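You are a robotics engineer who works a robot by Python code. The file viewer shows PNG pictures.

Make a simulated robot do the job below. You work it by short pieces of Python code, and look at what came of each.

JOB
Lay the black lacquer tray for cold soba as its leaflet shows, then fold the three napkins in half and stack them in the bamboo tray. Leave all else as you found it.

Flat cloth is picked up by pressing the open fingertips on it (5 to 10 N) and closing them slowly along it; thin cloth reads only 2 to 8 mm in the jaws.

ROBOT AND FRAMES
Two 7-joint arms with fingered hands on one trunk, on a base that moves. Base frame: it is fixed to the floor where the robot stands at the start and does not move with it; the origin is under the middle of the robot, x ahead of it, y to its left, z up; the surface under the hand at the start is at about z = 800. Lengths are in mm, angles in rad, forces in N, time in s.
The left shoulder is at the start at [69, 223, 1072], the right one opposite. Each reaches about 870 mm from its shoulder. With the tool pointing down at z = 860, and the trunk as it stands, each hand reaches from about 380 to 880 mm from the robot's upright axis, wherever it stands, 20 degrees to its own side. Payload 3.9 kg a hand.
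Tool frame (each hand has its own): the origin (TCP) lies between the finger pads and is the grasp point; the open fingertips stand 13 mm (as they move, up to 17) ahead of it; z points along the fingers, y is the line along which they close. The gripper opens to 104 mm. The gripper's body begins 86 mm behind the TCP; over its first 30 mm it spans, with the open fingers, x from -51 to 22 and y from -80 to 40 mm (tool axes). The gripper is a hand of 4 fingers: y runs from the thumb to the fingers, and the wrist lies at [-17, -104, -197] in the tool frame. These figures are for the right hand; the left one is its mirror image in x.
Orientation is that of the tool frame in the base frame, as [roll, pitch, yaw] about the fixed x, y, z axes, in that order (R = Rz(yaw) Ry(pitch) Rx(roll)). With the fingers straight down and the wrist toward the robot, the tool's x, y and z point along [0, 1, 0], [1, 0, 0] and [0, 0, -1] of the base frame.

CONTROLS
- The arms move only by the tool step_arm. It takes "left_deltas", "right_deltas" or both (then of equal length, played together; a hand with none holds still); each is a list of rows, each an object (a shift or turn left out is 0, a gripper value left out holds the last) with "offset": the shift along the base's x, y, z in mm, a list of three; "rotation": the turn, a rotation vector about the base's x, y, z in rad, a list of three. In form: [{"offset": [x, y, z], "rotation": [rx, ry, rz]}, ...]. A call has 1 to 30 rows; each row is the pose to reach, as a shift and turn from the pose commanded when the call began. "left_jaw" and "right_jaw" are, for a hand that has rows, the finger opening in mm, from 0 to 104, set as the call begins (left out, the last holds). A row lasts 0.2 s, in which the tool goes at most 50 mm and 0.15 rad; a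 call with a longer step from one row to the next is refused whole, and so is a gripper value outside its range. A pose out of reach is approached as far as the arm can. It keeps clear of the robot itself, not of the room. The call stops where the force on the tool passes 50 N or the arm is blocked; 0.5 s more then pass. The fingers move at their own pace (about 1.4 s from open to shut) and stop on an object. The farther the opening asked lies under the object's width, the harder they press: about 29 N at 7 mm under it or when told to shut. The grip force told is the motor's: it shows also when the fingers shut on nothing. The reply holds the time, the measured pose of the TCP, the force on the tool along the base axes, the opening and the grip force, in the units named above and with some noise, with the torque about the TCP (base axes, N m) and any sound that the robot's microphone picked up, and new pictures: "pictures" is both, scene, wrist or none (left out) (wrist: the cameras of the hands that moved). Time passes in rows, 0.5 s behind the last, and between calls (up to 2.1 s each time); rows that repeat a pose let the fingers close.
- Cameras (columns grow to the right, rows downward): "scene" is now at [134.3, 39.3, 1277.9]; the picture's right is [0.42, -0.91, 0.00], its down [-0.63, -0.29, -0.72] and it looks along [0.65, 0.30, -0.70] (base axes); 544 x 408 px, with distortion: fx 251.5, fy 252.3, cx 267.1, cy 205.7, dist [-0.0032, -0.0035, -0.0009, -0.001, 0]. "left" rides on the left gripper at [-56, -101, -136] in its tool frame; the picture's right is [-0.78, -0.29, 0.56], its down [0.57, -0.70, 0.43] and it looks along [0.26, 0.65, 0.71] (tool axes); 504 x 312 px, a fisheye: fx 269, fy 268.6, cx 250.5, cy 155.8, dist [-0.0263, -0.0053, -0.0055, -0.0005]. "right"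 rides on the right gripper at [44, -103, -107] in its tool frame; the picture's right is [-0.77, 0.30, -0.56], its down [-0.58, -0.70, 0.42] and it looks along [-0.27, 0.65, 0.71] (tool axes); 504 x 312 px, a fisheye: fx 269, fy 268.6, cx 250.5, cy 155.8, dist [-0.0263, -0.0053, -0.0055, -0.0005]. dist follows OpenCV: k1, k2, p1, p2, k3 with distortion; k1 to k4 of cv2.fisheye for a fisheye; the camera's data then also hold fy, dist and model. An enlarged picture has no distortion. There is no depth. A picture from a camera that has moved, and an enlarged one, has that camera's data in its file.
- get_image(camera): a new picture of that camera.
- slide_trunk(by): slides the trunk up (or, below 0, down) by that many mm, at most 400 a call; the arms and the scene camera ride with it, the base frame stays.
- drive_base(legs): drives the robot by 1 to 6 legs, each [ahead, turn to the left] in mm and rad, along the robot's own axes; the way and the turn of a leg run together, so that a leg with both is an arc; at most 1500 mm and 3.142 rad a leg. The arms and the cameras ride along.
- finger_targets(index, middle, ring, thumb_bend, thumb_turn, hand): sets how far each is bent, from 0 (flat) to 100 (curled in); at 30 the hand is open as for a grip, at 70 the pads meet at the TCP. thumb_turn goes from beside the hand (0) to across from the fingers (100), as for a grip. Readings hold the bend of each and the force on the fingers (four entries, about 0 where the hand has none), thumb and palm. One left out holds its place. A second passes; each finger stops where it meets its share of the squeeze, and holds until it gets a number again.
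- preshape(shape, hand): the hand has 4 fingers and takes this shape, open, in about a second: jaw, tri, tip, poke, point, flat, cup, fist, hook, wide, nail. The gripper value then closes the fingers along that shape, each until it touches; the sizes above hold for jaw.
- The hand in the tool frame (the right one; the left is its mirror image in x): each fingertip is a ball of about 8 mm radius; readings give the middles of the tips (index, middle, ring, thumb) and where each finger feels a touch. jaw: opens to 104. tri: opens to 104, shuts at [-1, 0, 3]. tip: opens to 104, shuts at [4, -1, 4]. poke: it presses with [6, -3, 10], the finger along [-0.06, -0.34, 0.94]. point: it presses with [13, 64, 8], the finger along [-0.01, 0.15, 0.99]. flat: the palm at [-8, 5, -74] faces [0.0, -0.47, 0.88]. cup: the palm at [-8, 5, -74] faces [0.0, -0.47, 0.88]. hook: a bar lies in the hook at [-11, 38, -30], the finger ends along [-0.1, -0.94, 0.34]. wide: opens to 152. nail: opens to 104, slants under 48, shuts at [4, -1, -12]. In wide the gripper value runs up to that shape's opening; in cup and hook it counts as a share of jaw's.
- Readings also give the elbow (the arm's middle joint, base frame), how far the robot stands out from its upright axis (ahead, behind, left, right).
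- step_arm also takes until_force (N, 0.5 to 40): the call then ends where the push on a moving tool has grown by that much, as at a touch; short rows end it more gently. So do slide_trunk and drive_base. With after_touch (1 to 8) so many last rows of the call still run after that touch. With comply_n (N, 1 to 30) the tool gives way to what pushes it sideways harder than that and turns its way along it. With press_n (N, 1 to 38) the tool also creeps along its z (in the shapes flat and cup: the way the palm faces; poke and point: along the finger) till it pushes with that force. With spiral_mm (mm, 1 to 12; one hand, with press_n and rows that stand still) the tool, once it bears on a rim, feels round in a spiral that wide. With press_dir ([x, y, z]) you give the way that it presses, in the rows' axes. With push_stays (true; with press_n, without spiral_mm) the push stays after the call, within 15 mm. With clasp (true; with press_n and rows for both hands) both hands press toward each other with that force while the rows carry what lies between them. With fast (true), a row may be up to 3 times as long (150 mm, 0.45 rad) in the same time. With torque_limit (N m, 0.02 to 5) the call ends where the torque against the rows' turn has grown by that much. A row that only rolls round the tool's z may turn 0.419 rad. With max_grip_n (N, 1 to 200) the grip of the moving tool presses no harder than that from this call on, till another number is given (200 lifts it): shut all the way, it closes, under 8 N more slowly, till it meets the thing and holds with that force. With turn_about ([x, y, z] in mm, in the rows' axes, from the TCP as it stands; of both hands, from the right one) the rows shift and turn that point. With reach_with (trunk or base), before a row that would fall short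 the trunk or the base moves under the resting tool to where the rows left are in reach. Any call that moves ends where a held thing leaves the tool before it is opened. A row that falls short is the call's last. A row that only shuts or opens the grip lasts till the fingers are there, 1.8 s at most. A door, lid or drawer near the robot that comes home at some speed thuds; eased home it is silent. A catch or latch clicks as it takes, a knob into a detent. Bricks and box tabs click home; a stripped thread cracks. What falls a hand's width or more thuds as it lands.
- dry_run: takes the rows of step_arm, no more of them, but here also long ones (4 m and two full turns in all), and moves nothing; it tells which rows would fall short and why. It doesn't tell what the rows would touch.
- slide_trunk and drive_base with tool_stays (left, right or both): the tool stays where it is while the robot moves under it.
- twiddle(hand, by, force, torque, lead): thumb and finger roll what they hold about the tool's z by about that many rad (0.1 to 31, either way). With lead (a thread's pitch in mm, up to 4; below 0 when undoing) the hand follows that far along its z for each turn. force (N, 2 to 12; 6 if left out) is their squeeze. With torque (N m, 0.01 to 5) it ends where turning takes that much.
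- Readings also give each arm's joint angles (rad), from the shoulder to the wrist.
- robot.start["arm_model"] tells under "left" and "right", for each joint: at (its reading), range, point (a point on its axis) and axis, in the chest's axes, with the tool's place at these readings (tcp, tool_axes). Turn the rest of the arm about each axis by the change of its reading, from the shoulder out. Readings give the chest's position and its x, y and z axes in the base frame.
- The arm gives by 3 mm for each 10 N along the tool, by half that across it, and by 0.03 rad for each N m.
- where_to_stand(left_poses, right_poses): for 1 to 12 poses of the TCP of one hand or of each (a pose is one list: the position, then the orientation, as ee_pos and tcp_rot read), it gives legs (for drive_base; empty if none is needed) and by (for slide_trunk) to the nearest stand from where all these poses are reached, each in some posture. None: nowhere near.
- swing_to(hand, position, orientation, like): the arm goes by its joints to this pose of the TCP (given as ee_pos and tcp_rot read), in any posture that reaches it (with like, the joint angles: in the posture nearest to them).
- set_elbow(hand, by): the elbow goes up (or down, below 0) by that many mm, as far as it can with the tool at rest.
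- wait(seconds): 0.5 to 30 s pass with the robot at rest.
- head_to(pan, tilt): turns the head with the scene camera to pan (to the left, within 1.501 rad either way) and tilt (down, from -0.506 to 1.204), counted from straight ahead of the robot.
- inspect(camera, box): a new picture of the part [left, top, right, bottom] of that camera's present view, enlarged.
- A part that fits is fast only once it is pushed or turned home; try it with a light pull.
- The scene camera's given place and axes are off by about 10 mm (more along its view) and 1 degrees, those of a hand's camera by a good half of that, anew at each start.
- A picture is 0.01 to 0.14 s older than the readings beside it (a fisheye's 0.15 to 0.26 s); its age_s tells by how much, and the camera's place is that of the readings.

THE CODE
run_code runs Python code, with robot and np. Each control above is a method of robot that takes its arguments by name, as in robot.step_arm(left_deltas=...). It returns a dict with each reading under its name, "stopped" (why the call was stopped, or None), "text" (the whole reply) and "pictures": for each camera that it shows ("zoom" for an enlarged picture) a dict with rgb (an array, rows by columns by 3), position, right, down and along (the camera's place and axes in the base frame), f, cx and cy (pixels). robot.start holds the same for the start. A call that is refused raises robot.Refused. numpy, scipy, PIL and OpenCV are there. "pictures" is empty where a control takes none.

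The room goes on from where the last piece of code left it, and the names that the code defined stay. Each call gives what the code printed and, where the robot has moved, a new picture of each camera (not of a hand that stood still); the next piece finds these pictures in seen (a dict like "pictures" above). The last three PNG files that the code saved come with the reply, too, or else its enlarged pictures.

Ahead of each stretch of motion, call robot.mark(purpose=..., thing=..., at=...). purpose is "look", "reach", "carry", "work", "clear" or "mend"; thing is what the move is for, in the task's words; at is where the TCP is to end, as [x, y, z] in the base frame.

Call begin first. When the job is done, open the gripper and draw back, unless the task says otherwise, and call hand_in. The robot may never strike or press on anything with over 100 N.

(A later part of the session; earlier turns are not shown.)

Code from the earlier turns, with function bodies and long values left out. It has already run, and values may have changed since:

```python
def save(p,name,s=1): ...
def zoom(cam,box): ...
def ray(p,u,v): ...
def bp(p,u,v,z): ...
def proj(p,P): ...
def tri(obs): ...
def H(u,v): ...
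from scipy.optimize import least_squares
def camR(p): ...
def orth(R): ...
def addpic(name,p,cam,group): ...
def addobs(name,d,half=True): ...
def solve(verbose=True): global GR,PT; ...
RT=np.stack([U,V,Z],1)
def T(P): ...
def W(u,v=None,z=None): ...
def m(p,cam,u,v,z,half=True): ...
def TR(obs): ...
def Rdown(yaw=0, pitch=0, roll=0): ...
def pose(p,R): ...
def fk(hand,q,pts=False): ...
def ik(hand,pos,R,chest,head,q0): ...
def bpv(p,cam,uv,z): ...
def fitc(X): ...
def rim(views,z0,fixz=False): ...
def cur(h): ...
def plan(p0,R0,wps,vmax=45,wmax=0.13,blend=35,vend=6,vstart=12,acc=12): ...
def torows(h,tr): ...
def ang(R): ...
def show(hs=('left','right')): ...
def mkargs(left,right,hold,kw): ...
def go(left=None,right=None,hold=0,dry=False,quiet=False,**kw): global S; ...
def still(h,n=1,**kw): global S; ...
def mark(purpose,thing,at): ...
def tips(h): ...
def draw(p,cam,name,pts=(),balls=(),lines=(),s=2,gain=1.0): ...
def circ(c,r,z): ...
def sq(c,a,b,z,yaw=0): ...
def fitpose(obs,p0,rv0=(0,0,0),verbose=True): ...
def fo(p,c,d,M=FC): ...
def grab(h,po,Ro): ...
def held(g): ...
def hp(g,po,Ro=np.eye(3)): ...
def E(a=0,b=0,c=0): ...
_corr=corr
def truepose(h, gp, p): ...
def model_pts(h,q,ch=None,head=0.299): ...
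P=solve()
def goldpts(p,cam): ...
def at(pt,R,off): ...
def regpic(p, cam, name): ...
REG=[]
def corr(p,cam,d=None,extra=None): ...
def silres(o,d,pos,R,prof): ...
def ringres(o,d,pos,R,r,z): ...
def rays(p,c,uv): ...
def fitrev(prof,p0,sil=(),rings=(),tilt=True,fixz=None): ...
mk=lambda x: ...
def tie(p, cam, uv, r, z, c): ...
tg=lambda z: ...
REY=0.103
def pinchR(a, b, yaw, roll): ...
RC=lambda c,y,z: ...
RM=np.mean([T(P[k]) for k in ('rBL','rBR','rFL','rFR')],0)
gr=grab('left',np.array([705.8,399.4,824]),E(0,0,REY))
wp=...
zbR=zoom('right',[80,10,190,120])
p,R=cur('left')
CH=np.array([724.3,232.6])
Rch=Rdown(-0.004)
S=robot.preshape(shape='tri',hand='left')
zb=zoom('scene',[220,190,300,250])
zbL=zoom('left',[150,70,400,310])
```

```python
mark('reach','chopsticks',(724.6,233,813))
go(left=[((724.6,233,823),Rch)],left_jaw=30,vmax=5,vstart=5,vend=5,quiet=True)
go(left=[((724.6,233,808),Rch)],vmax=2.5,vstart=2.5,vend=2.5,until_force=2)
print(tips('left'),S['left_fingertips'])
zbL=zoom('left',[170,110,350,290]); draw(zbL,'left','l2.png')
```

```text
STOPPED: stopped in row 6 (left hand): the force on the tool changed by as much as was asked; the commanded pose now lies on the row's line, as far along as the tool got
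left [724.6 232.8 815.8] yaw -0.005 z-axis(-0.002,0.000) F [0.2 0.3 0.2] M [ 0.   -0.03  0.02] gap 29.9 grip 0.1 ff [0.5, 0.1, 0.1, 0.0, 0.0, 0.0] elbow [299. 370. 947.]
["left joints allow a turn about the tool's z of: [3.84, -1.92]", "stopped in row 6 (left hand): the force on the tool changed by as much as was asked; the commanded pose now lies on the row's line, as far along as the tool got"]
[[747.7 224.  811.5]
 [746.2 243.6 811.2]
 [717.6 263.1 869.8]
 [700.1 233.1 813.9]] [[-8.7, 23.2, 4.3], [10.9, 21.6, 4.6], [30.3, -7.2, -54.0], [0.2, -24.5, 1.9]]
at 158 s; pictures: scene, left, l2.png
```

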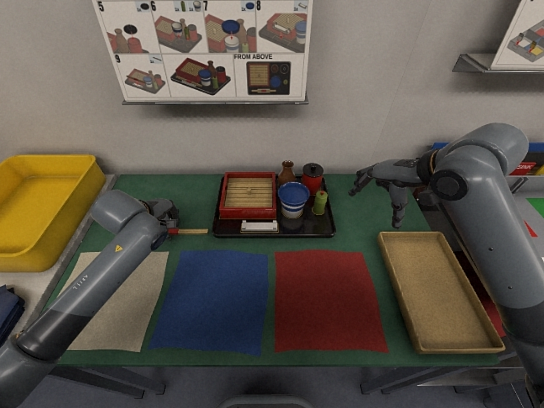

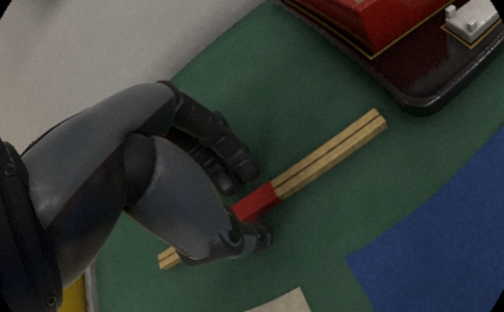

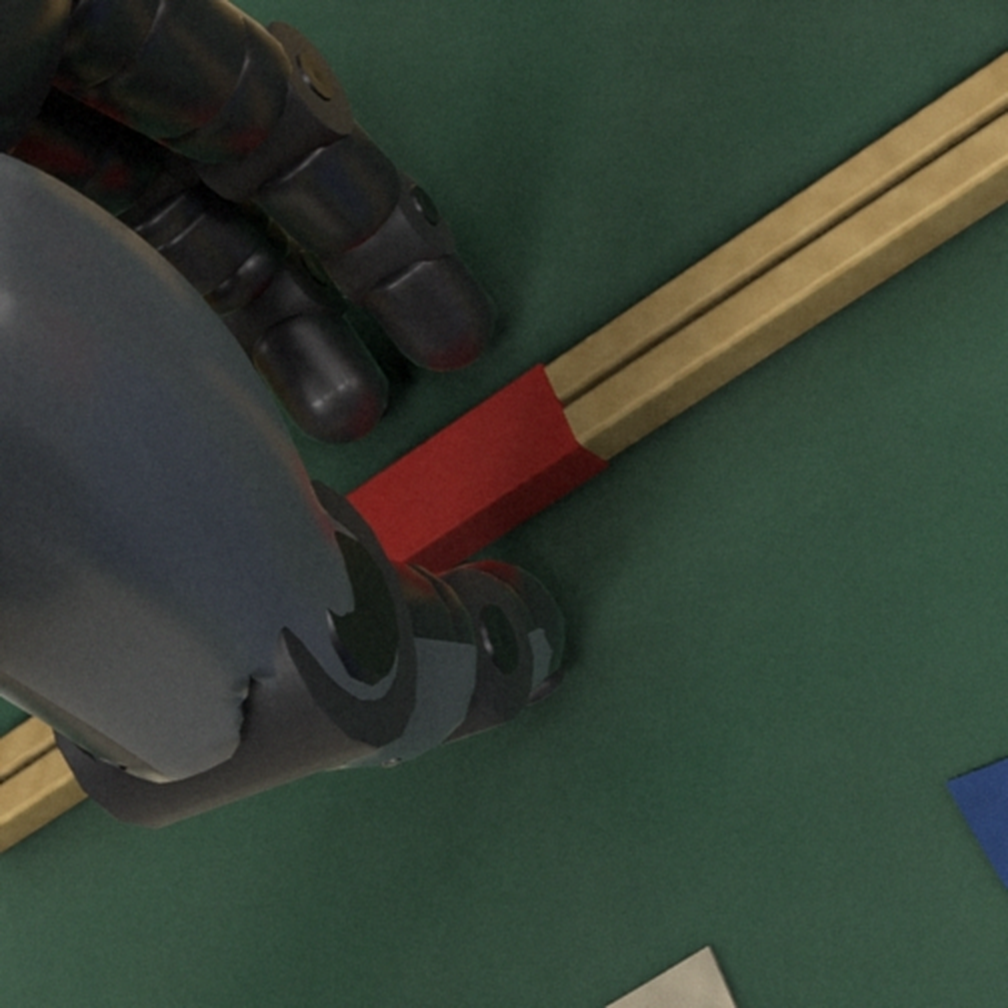

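```python
p,R=cur('left'); R2=Rdown(-0.004,0.11)
mark('work','chopsticks',p)
go(left=[(p+[0,0,-1],R2)],hold=4,left_jaw=0,max_grip_n=6,press_n=3)
print(tips('left'),S['left_fingertips'])
zbL=zoom('left',[170,110,350,290]); draw(zbL,'left','l2.png')
```

```text
left [723.7 232.8 818. ] yaw -0.008 z-axis(0.109,0.001) F [-1.2 -0.7  3.5] M [ 0.03 -0.06  0.01] gap 8.5 grip 6.0 ff [2.5, 3.3, 0.0, 0.0, 6.8, 0.0] elbow [277. 369. 942.]
["left joints allow a turn about the tool's z of: [3.84, -1.92]"]
[[733.7 224.2 815.2]
 [734.6 244.  814.8]
 [710.3 262.5 874.5]
 [709.3 232.5 813.3]] [[-8.5, 9.7, 3.9], [11.3, 10.4, 4.4], [29.7, -7.4, -57.6], [-0.4, -14.9, 3.1]]
at 160 s; pictures: scene, left, l2.png
```

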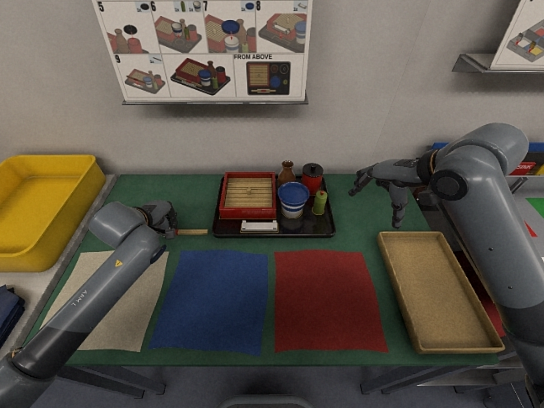

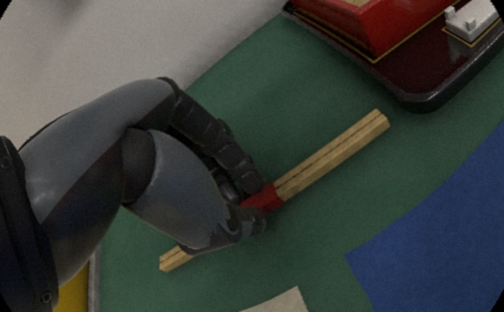

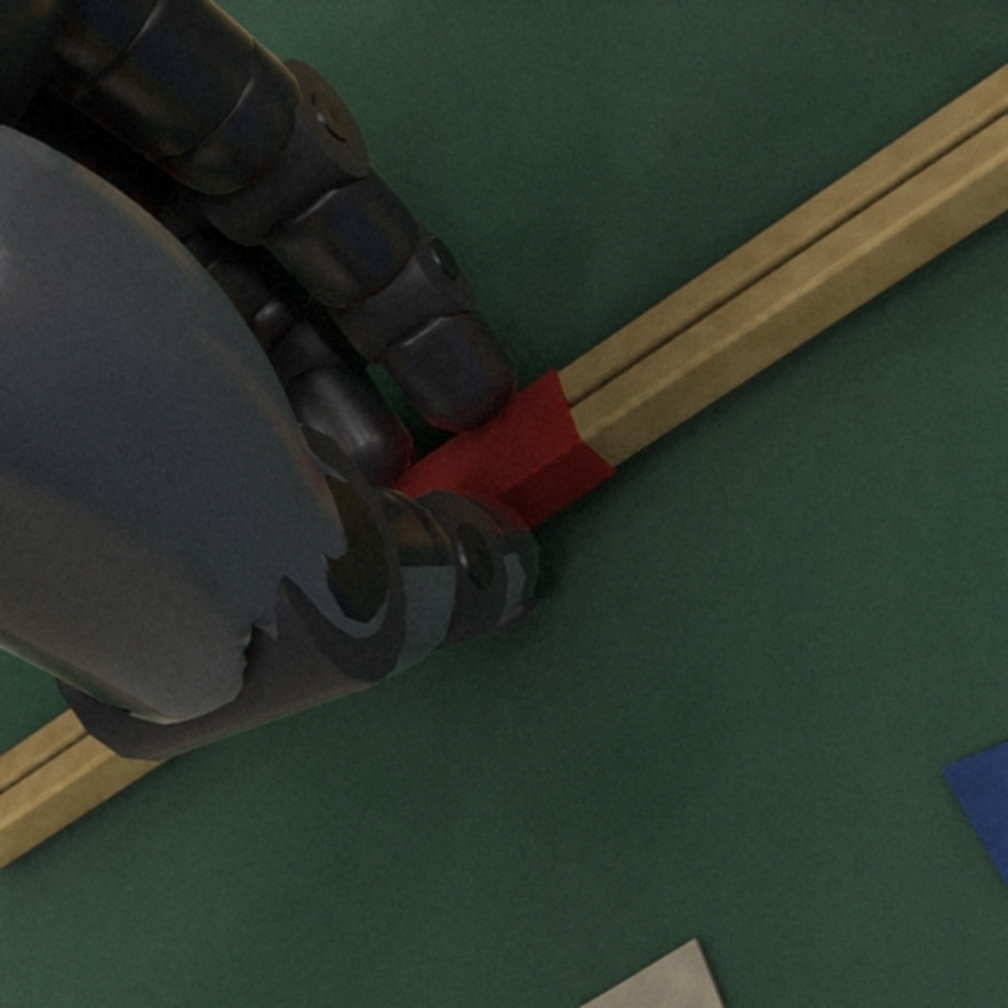

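```python
p,R=cur('left')
mark('carry','chopsticks',p+[0,0,20])
go(left=[(p+[0,0,20],None)],vmax=6,vstart=3,vend=6)
print(tips('left'),S['left_fingertips'])
zbL=zoom('left',[170,110,350,290]); draw(zbL,'left','l2.png')
```

```text
left [723.9 232.4 835.8] yaw -0.007 z-axis(0.106,0.000) F [ 0.1 -0.  -0.5] M [-0.01 -0.03 -0.01] gap 5.3 grip 6.0 ff [1.8, 4.2, 0.0, 0.1, 4.8, 0.1] elbow [281. 372. 945.]
["left joints allow a turn about the tool's z of: [3.84, -1.92]"]
[[731.8 225.5 833.3]
 [734.8 243.6 832.5]
 [713.2 262.4 898.4]
 [713.1 232.3 833.3]] [[-6.8, 7.6, 3.3], [11.3, 10.4, 4.4], [30.0, -4.2, -63.4], [-0.2, -11.0, 1.3]]
at 162 s; pictures: scene, left, l2.png
```

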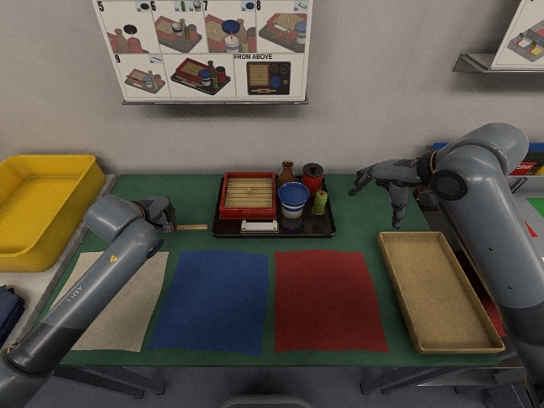

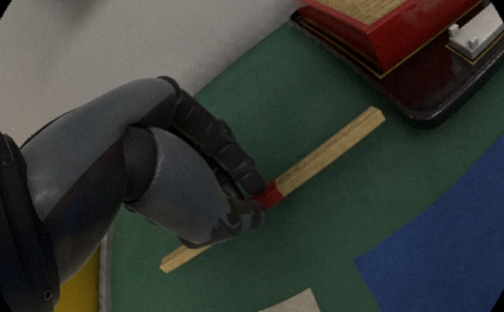

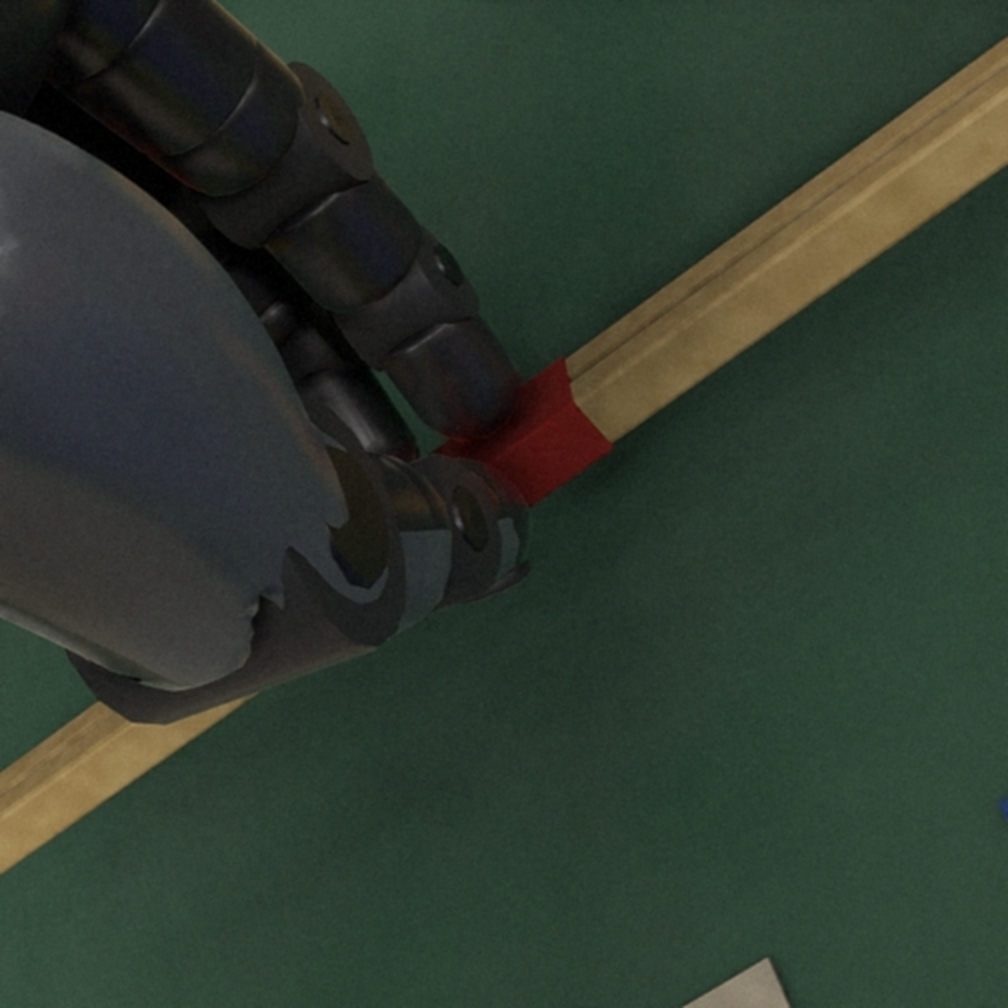

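```python
za=zoom('scene',[165,210,220,250]); draw(za,'scene','l0.png')
zbL=zoom('left',[335,85,405,155]); draw(zbL,'left','l1.png')
zbL2=zoom('left',[145,230,205,290]); draw(zbL2,'left','l2.png')
```

```text
at 162 s; pictures: l0.png, l1.png, l2.png
```

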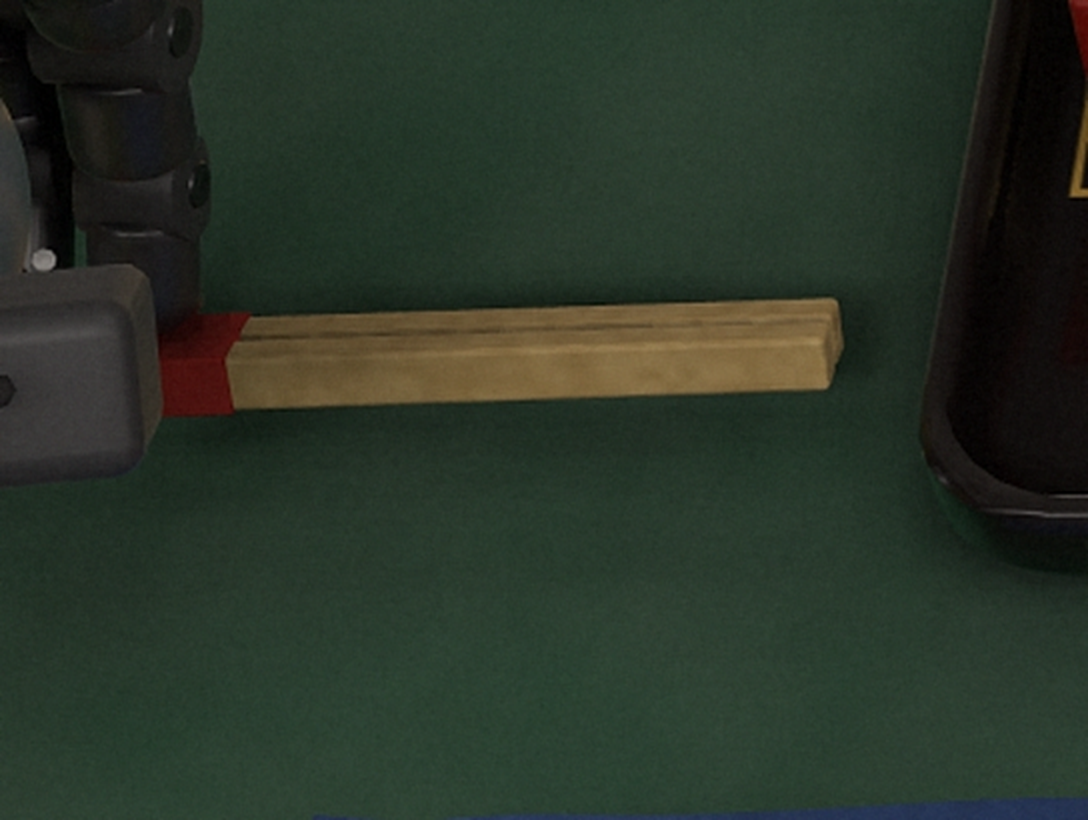

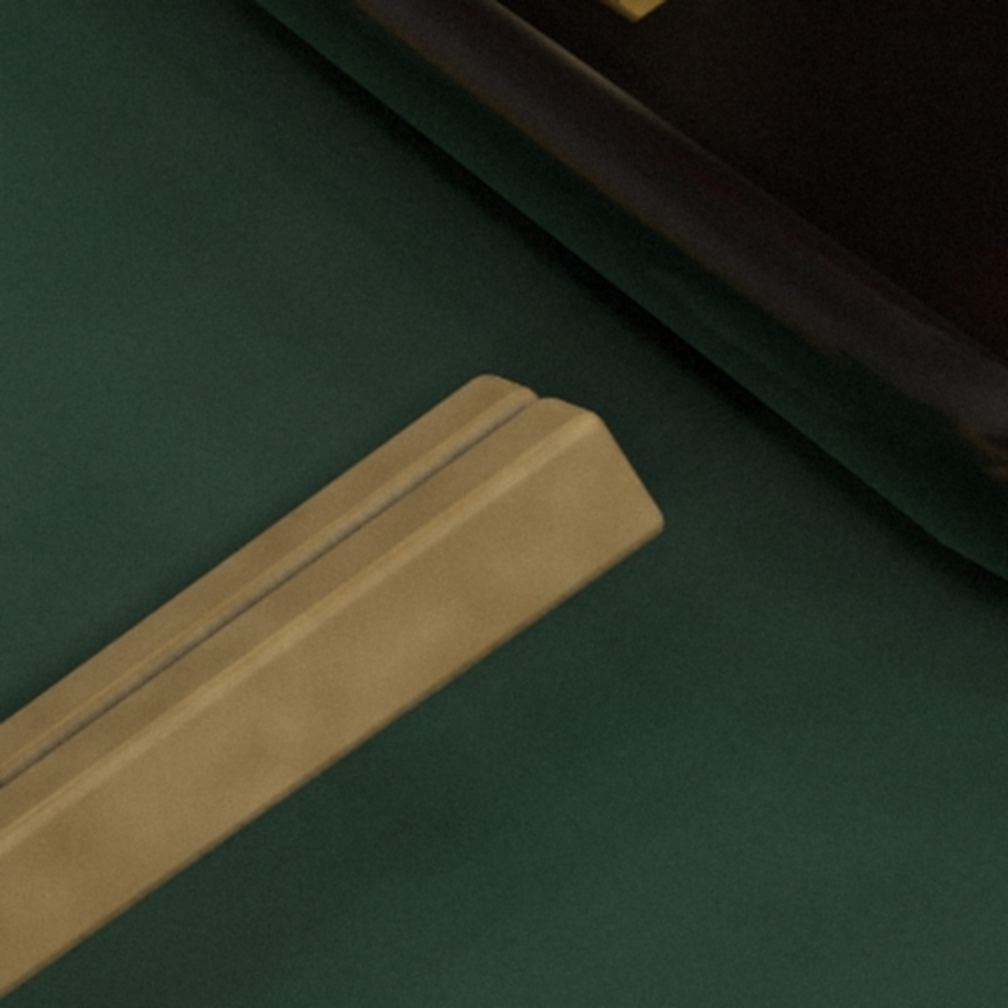

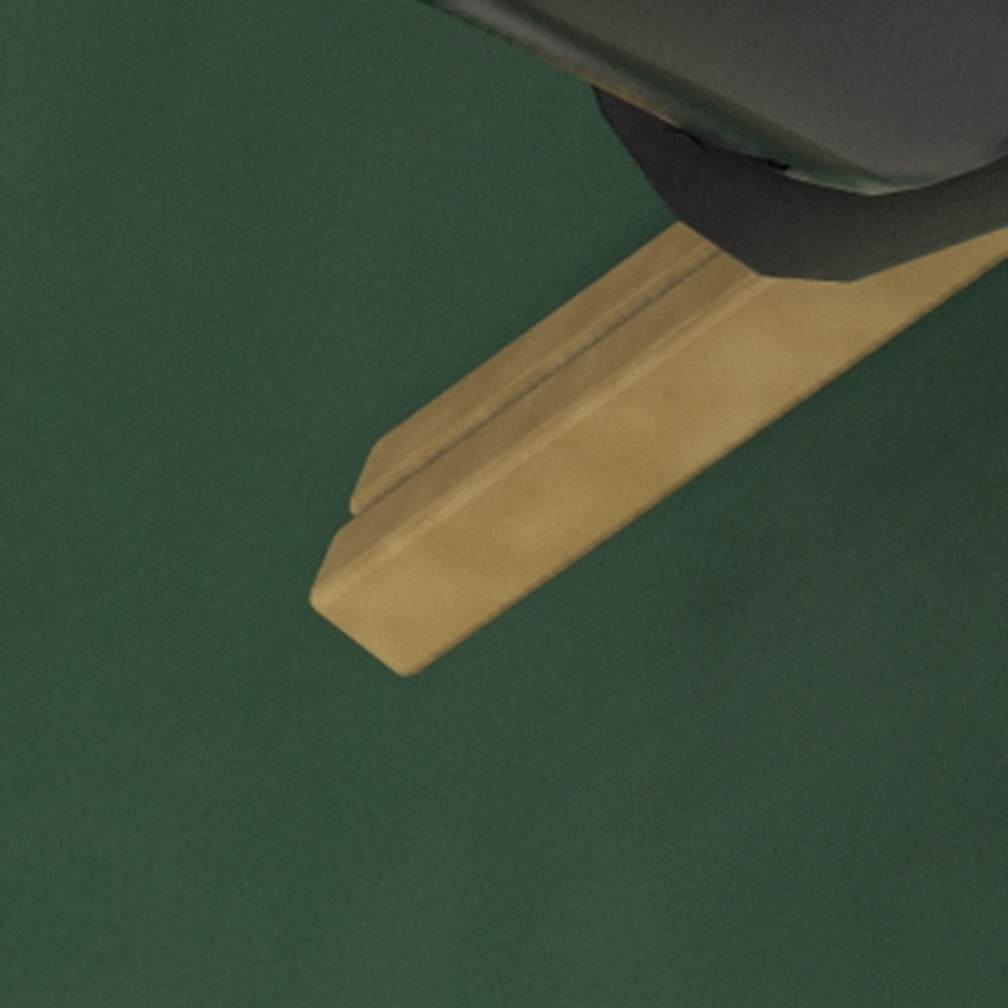

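```python
CC=dict(tFR=(-6.25,-100,4),bFR=(-6.25,-100,-4),tBR=(6.25,-100,4),bBR=(6.25,-100,-4),tFL=(-6.25,100,4),bFL=(-6.25,100,-4),tBL=(6.25,100,4),bBL=(6.25,100,-4),bandT=(-6.7,-17.5,4.5),bandB=(-6.7,-17.5,-4.5))
pc_,Rc_=fitpose(fo(za,'scene',dict(tFR=(824,340),bFR=(829,389),tBR=(837,297),bandT=(226,359),bandB=(234,413)),CC)+fo(zbL,'left',dict(tFR=(597,412),bFR=(666,523),tBR=(484,371)),CC)+fo(zbL2,'left',dict(tFL=(308,602),bFL=(405,679),tBL=(376,442)),CC),(724,232,825))
p,R=cur('left'); print((RT.T@R).T@(pc_-p))
```

```text
pos [724.9 232.1 821.9] euler [0.02  0.415 0.058] res [0.5 0.4 0.6 0.7 0.2 0.5 0.7 0.4 0.1 0.3 0.1]
[-0.329 -0.526 13.907]
at 162 s; pictures: none, as the robot has not moved
```

```python
gk=grab('left',pc_,Rc_); Rk_=E(0,0.1,-0.004)
wp=[hp(gk,(724,215,840),E(0.01,0.35,0.05)),hp(gk,(730,20,843),Rk_),hp(gk,(RM[0]-0.5,RM[1]+2,838),Rk_),hp(gk,(RM[0]-0.5,RM[1]+2,829),Rk_)]
print(ang(wp[-1][1]),wp[-1][0])
mark('carry','chopsticks',wp[-1][0])
go(left=wp,vmax=24,blend=15,vend=3,vstart=4,acc=5)
print(S['left_fingertips'])
zb=zoom('scene',[210,185,310,260]); draw(zb,'scene','l0.png')
zbL=zoom('left',[140,70,400,312]); draw(zbL,'left','l2.png')
zbR=zoom('right',[80,10,190,120]); draw(zbR,'right','l1.png',gain=1.4)
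```

```text
yaw -0.064 z-axis(0.409,-0.025) [729.636 -10.984 841.901]
left [729.9 -10.4 842.2] yaw -0.055 z-axis(0.407,-0.026) F [ 0.1 -0.4 -0.4] M [ 0.02 -0.03  0.06] gap 3.9 grip 6.0 ff [0.4, 4.3, 0.1, 0.0, 4.2, 0.0] elbow [312. 246. 895.]
["left joints allow a turn about the tool's z of: [5.411, -0.698]"]
[[-6.7, 7.5, 3.3], [10.6, 9.2, 3.9], [30.5, -4.0, -63.3], [-0.4, -12.4, 3.0]]
at 165 s; pictures: scene, left, l0.png, l2.png, l1.png
```

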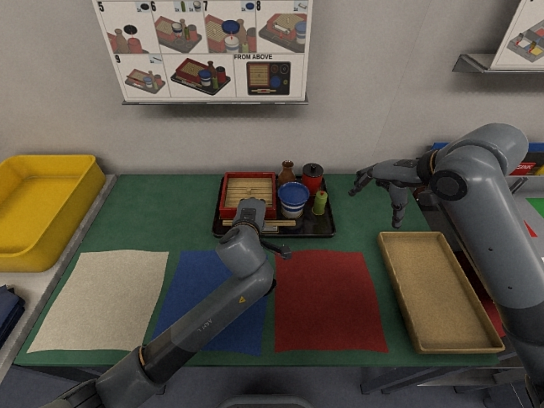

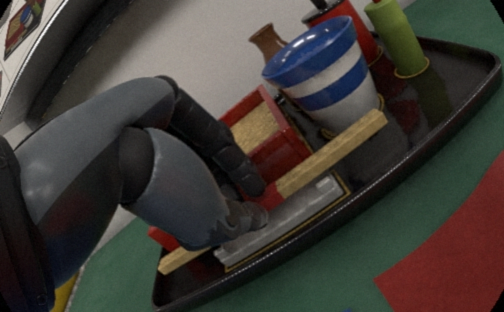

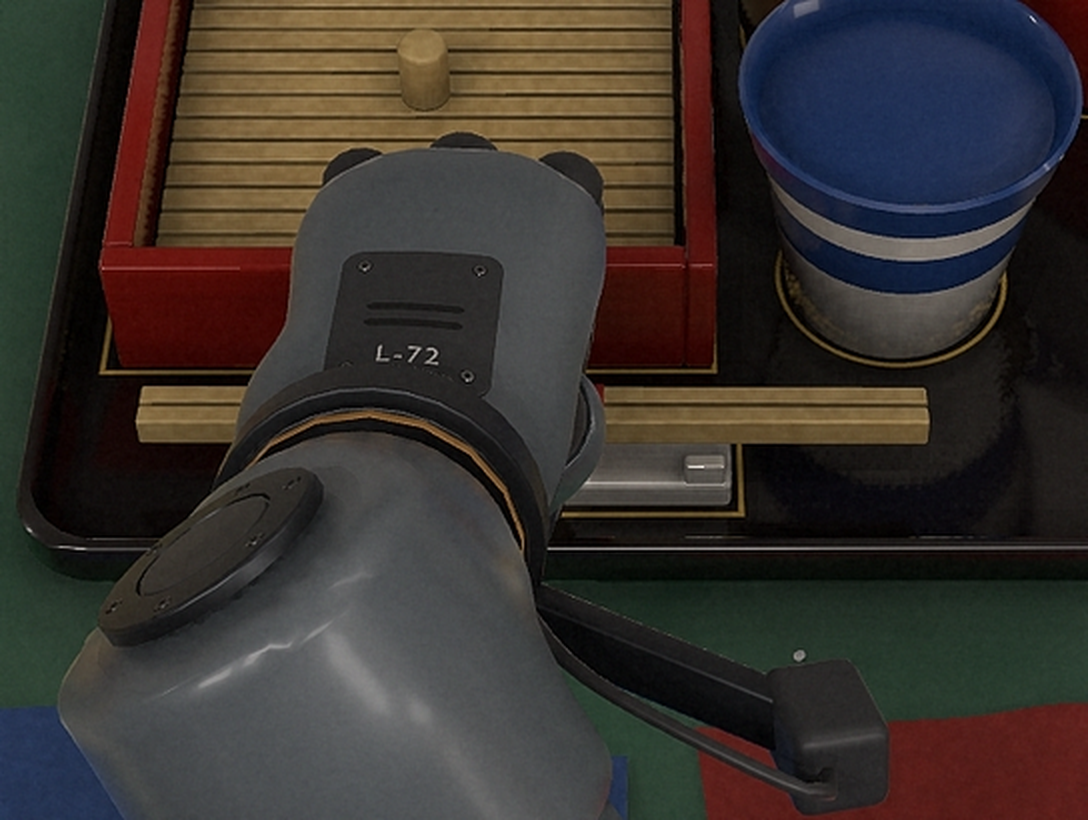

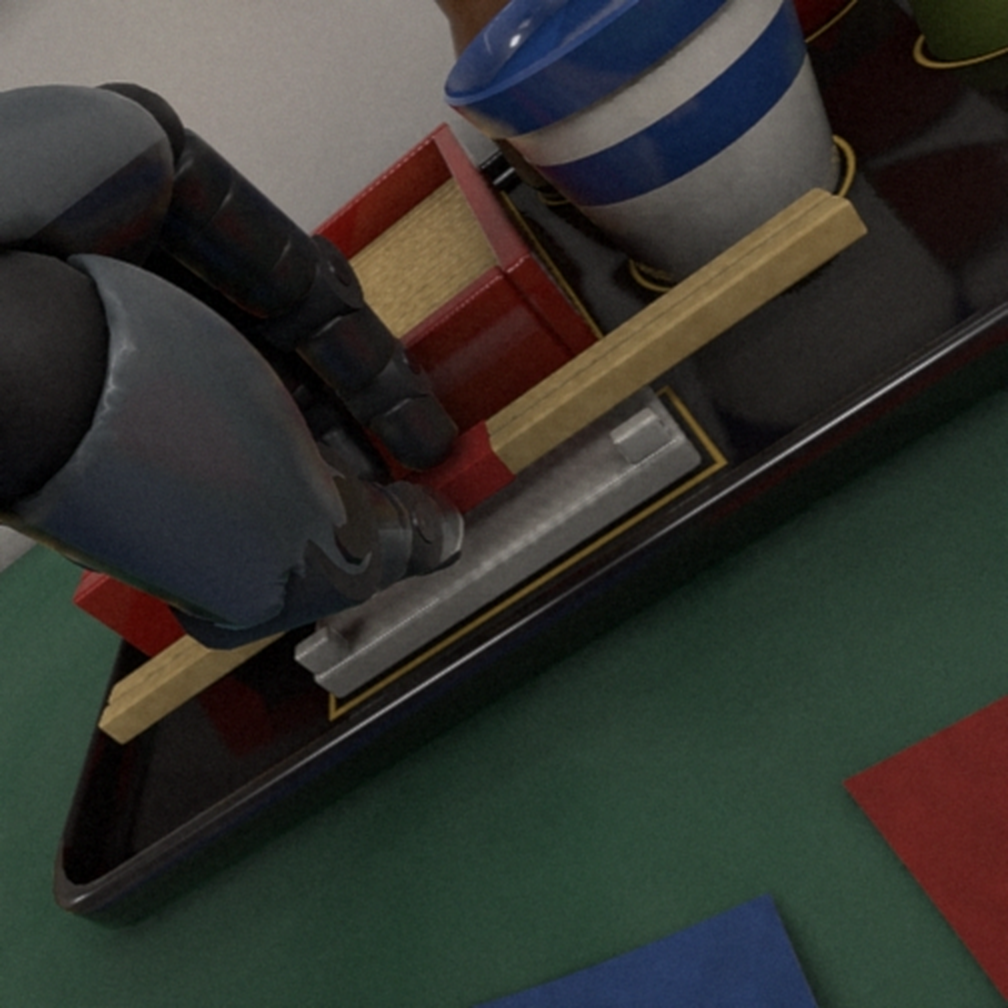

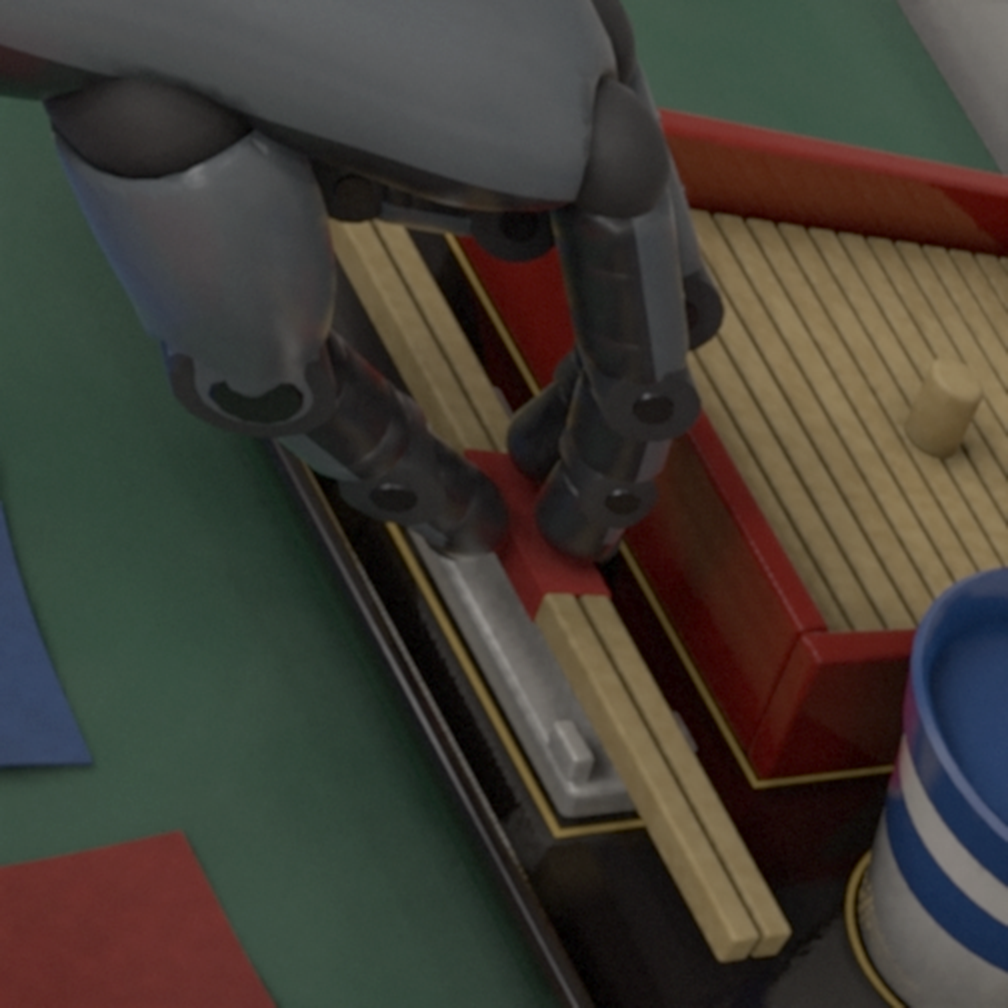

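```python
def tiepts(p,cam,d):
    REG[:]=[(a,e) for a,e in REG if a is not p]
    sg=np.array([1,1,1,.001,.001,.0015]) if cam=='scene' else np.array([2,2,2,.004,.004,.004])
    def f(e):
        q=_corr(p,cam,None,e); r=[]
        for k,uv in d.items():
            o,dd=ray(q,*H(*uv)); Y=(P[k] if isinstance(k,str) else W(k))-o; r.append((Y-dd*(Y@dd))/0.4)
        return np.r_[np.concatenate(r),e/sg]
    s=least_squares(f,np.zeros(6),x_scale=sg); REG.append((p,s.x)); print(cam,s.x[:3].round(1),s.x[3:].round(4),(np.abs(s.fun[:-6]).max()*.4).round(1))
tiepts(zb,'scene',dict(sqFL=(102,372),sqFR=(716,371),rFR=(743,514)))
tiepts(zbL,'left',dict(rFR=(723,463),rBR=(668,390),rFL=(333,716),redBL=(845,783),blueBR=(771,896)))
tiepts(zbR,'right',dict(rFR=(557,832),sqFR=(757,784),redBL=(181,832),blueBR=(92,765)))
pc_,Rc_=fitpose(fo(zb,'scene',dict(tFR=(929,423),bFR=(928,443),tBR=(927,388),tFL=(136,423),bFL=(140,443),tBL=(141,387)),CC)+fo(zbL,'left',dict(tFR=(847,200),bFR=(868,231),tBR=(817,187),tFL=(99,724),bFL=(123,744)),CC)+fo(zbR,'right',dict(tFR=(723,941),bFR=(720,963),tBR=(792,933)),CC),(735,-13,829))
print(RM)
```

```text
scene [ 0.4  0.  -0.2] [-0. -0.  0.] 0.3
left [-0.7 -2.6  1.8] [-0.001 -0.001 -0.001] 0.3
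right [ 2.1 -1.2  1.1] [-0.    -0.    -0.004] 0.5
pos [733.  -13.  830.9] euler [ 0.003  0.071 -0.006] res [0.6 0.3 0.5 0.3 0.2 0.6 0.7 0.7 0.2 0.5 0.1 1.5 0.7 0.9]
[735.327 -13.632 805.46 ]
at 165 s; pictures: none, as the robot has not moved
```

```python
p,R=cur('left')
mark('carry','chopsticks',p+[2,0,-12])
go(left=[(p+[1.8,0.3,-3.5],None)],vmax=2,vstart=2,vend=2)
zb=zoom('scene',[210,185,310,260]); draw(zb,'scene','l0.png')
zbR=zoom('right',[80,10,190,120]); draw(zbR,'right','l1.png',gain=1.4)
```

```text
left [731.7 -10.2 838.5] yaw -0.055 z-axis(0.408,-0.024) F [-0.2 -0.3 -0.3] M [ 0.02 -0.05  0.03] gap 3.9 grip 5.6 ff [0.5, 4.4, 0.1, 0.0, 4.3, 0.0] elbow [312. 245. 895.]
["left joints allow a turn about the tool's z of: [5.411, -0.698]"]
at 166 s; pictures: scene, left, l0.png, l1.png
```

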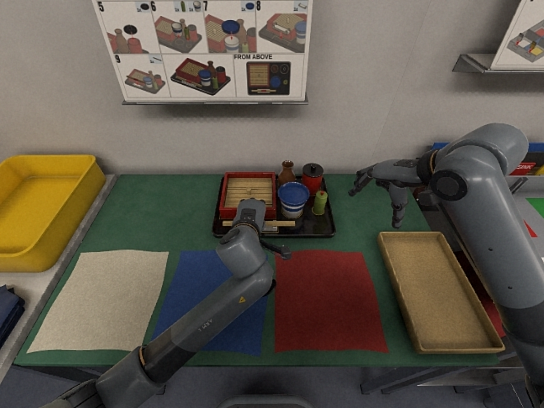

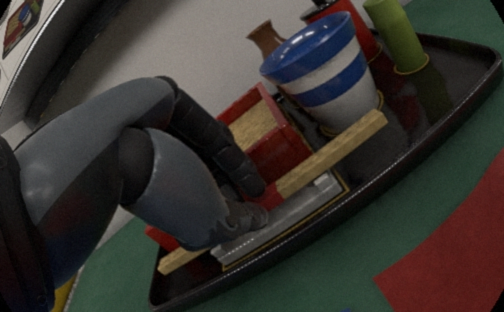

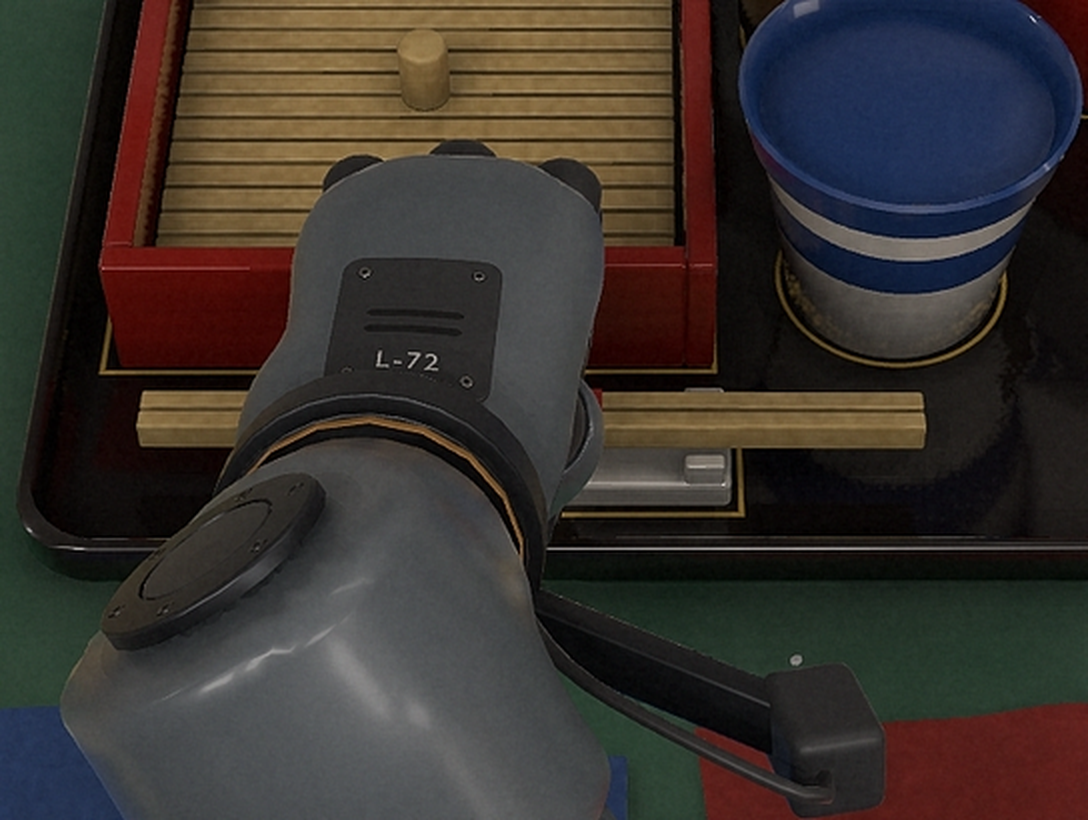

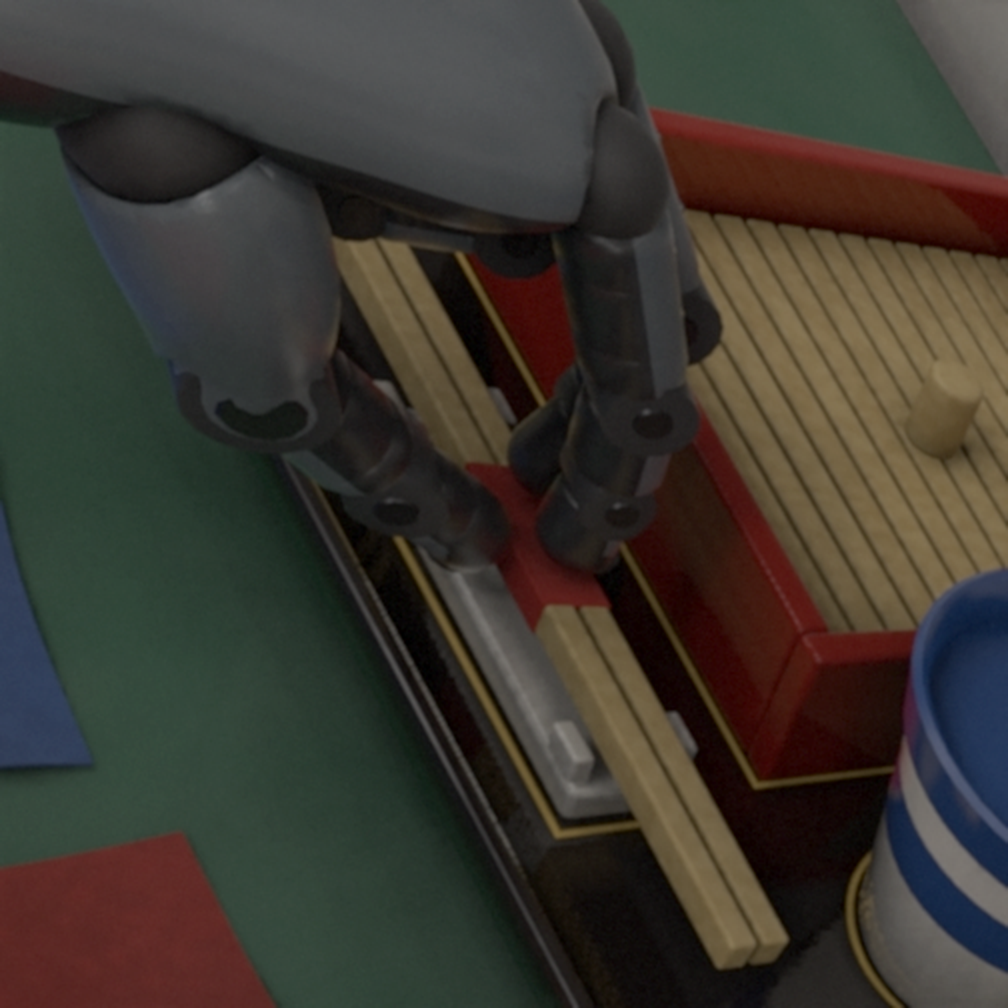

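```python
tiepts(zb,'scene',dict(sqFL=(102,372),sqFR=(716,371),rFR=(743,514)))
tiepts(zbR,'right',dict(rFR=(557,832),sqFR=(757,784),redBL=(181,832),blueBR=(92,765)))
pc_,Rc_=fitpose(fo(zb,'scene',dict(tFR=(926,428),bFR=(924,448),tBR=(924,393),tFL=(136,427),bFL=(140,447),tBL=(141,391)),CC)+fo(zbR,'right',dict(tFR=(721,948),bFR=(718,970),tBR=(790,941)),CC),(735,-13,829))
assert abs(pc_[0]-RM[0])<2.5
p,R=cur('left'); d=np.array([RM[0]-pc_[0],np.clip(RM[1]-pc_[1],-1.5,1.5),0])
go(left=[(p+d+[0,0,-1.5],None),(p+d+[0,0,-13],None)],vmax=2,vstart=2,vend=2,blend=0.5,until_force=1.8)
zb=zoom('scene',[210,185,310,260]); draw(zb,'scene','l0.png')
zbR=zoom('right',[80,10,190,120]); draw(zbR,'right','l1.png',gain=1.4)
```

```text
scene [ 0.3  0.1 -0.2] [-0. -0.  0.] 0.3
right [ 2.1 -1.2  1.1] [-0.    -0.    -0.004] 0.5
pos [734.1 -12.4 827.3] euler [ 0.012  0.028 -0.002] res [0.7 0.6 0.2 0.2 0.1 0.4 1.5 0.2 0.9]
STOPPED: stopped in row 5 (left hand): the force on the tool changed by as much as was asked; the commanded pose now lies on the row's line, as far along as the tool got
left [733.1 -11.8 834.7] yaw -0.055 z-axis(0.407,-0.026) F [ 0.3 -0.4  0.3] M [0.04 0.03 0.04] gap 3.9 grip 6.3 ff [0.5, 4.7, 0.0, 0.0, 5.0, 0.1] elbow [311. 245. 895.]
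["left joints allow a turn about the tool's z of: [5.411, -0.698]", "stopped in row 5 (left hand): the force on the tool changed by as much as was asked; the commanded pose now lies on the row's line, as far along as the tool got"]
at 167 s; pictures: scene, left, l0.png, l1.png
```

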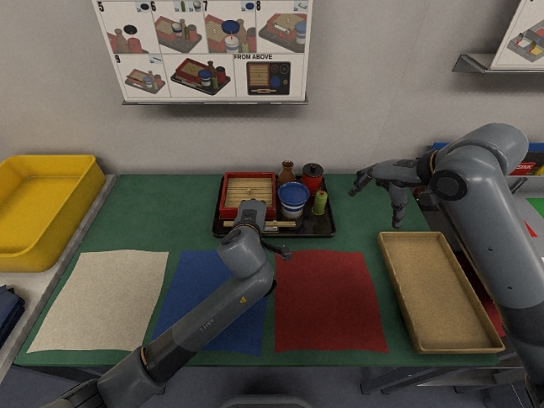

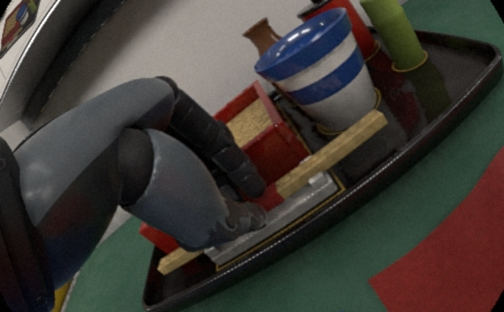

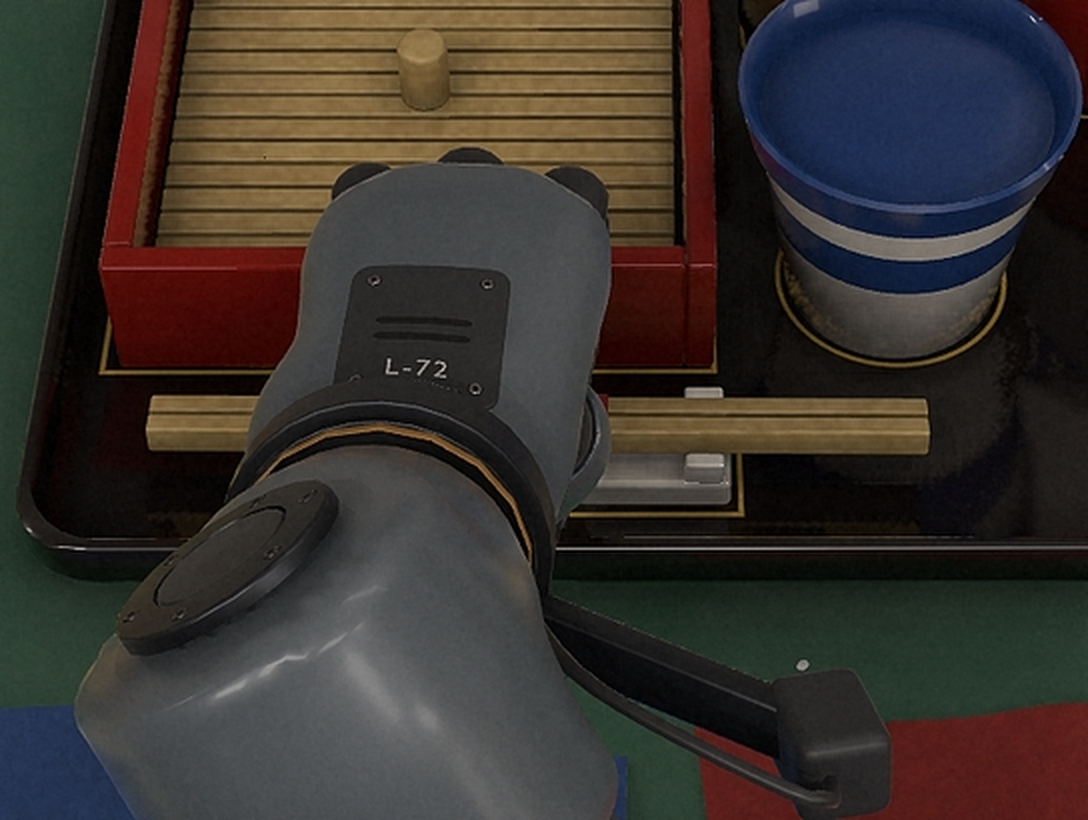

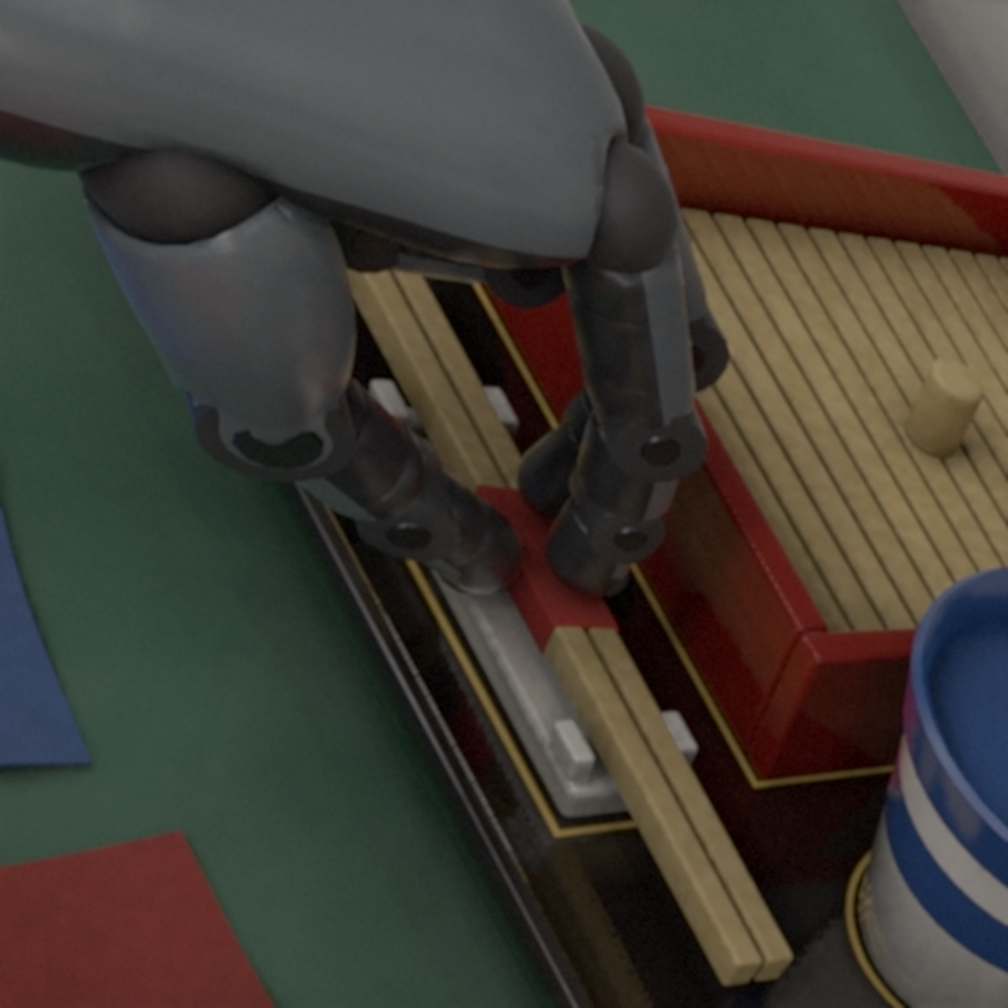

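```python
print(S['left_bend'])
p,R=cur('left'); b=S['left_bend']
mark('clear','chopsticks',p+[0,0,40])
S=robot.finger_targets(index=b[0]-7,middle=b[1]-7,hand='left'); show(['left']); print(S['left_fingertips'],S['left_bend'])
zb=zoom('scene',[210,185,310,260]); draw(zb,'scene','l0.png')
zbR=zoom('right',[80,10,190,120]); draw(zbR,'right','l1.png',gain=1.4)
```

```text
[70.0, 69.0, 100.0, 68.0, 100.0]
left [733.1 -11.9 834.7] yaw -0.055 z-axis(0.407,-0.026) F [ 0.  -0.3  0.4] M [0.05 0.02 0.03] gap 11.5 grip 0.5 ff [0.0, 0.0, 0.0, 0.0, 0.4, 0.0] elbow [311. 245. 895.]
[[-7.7, 13.3, 2.9], [10.7, 14.6, 5.5], [30.5, -4.0, -63.3], [0.9, -12.2, 2.1]] [66.0, 64.0, 100.0, 67.0, 100.0]
at 168 s; pictures: scene, left, l0.png, l1.png
```

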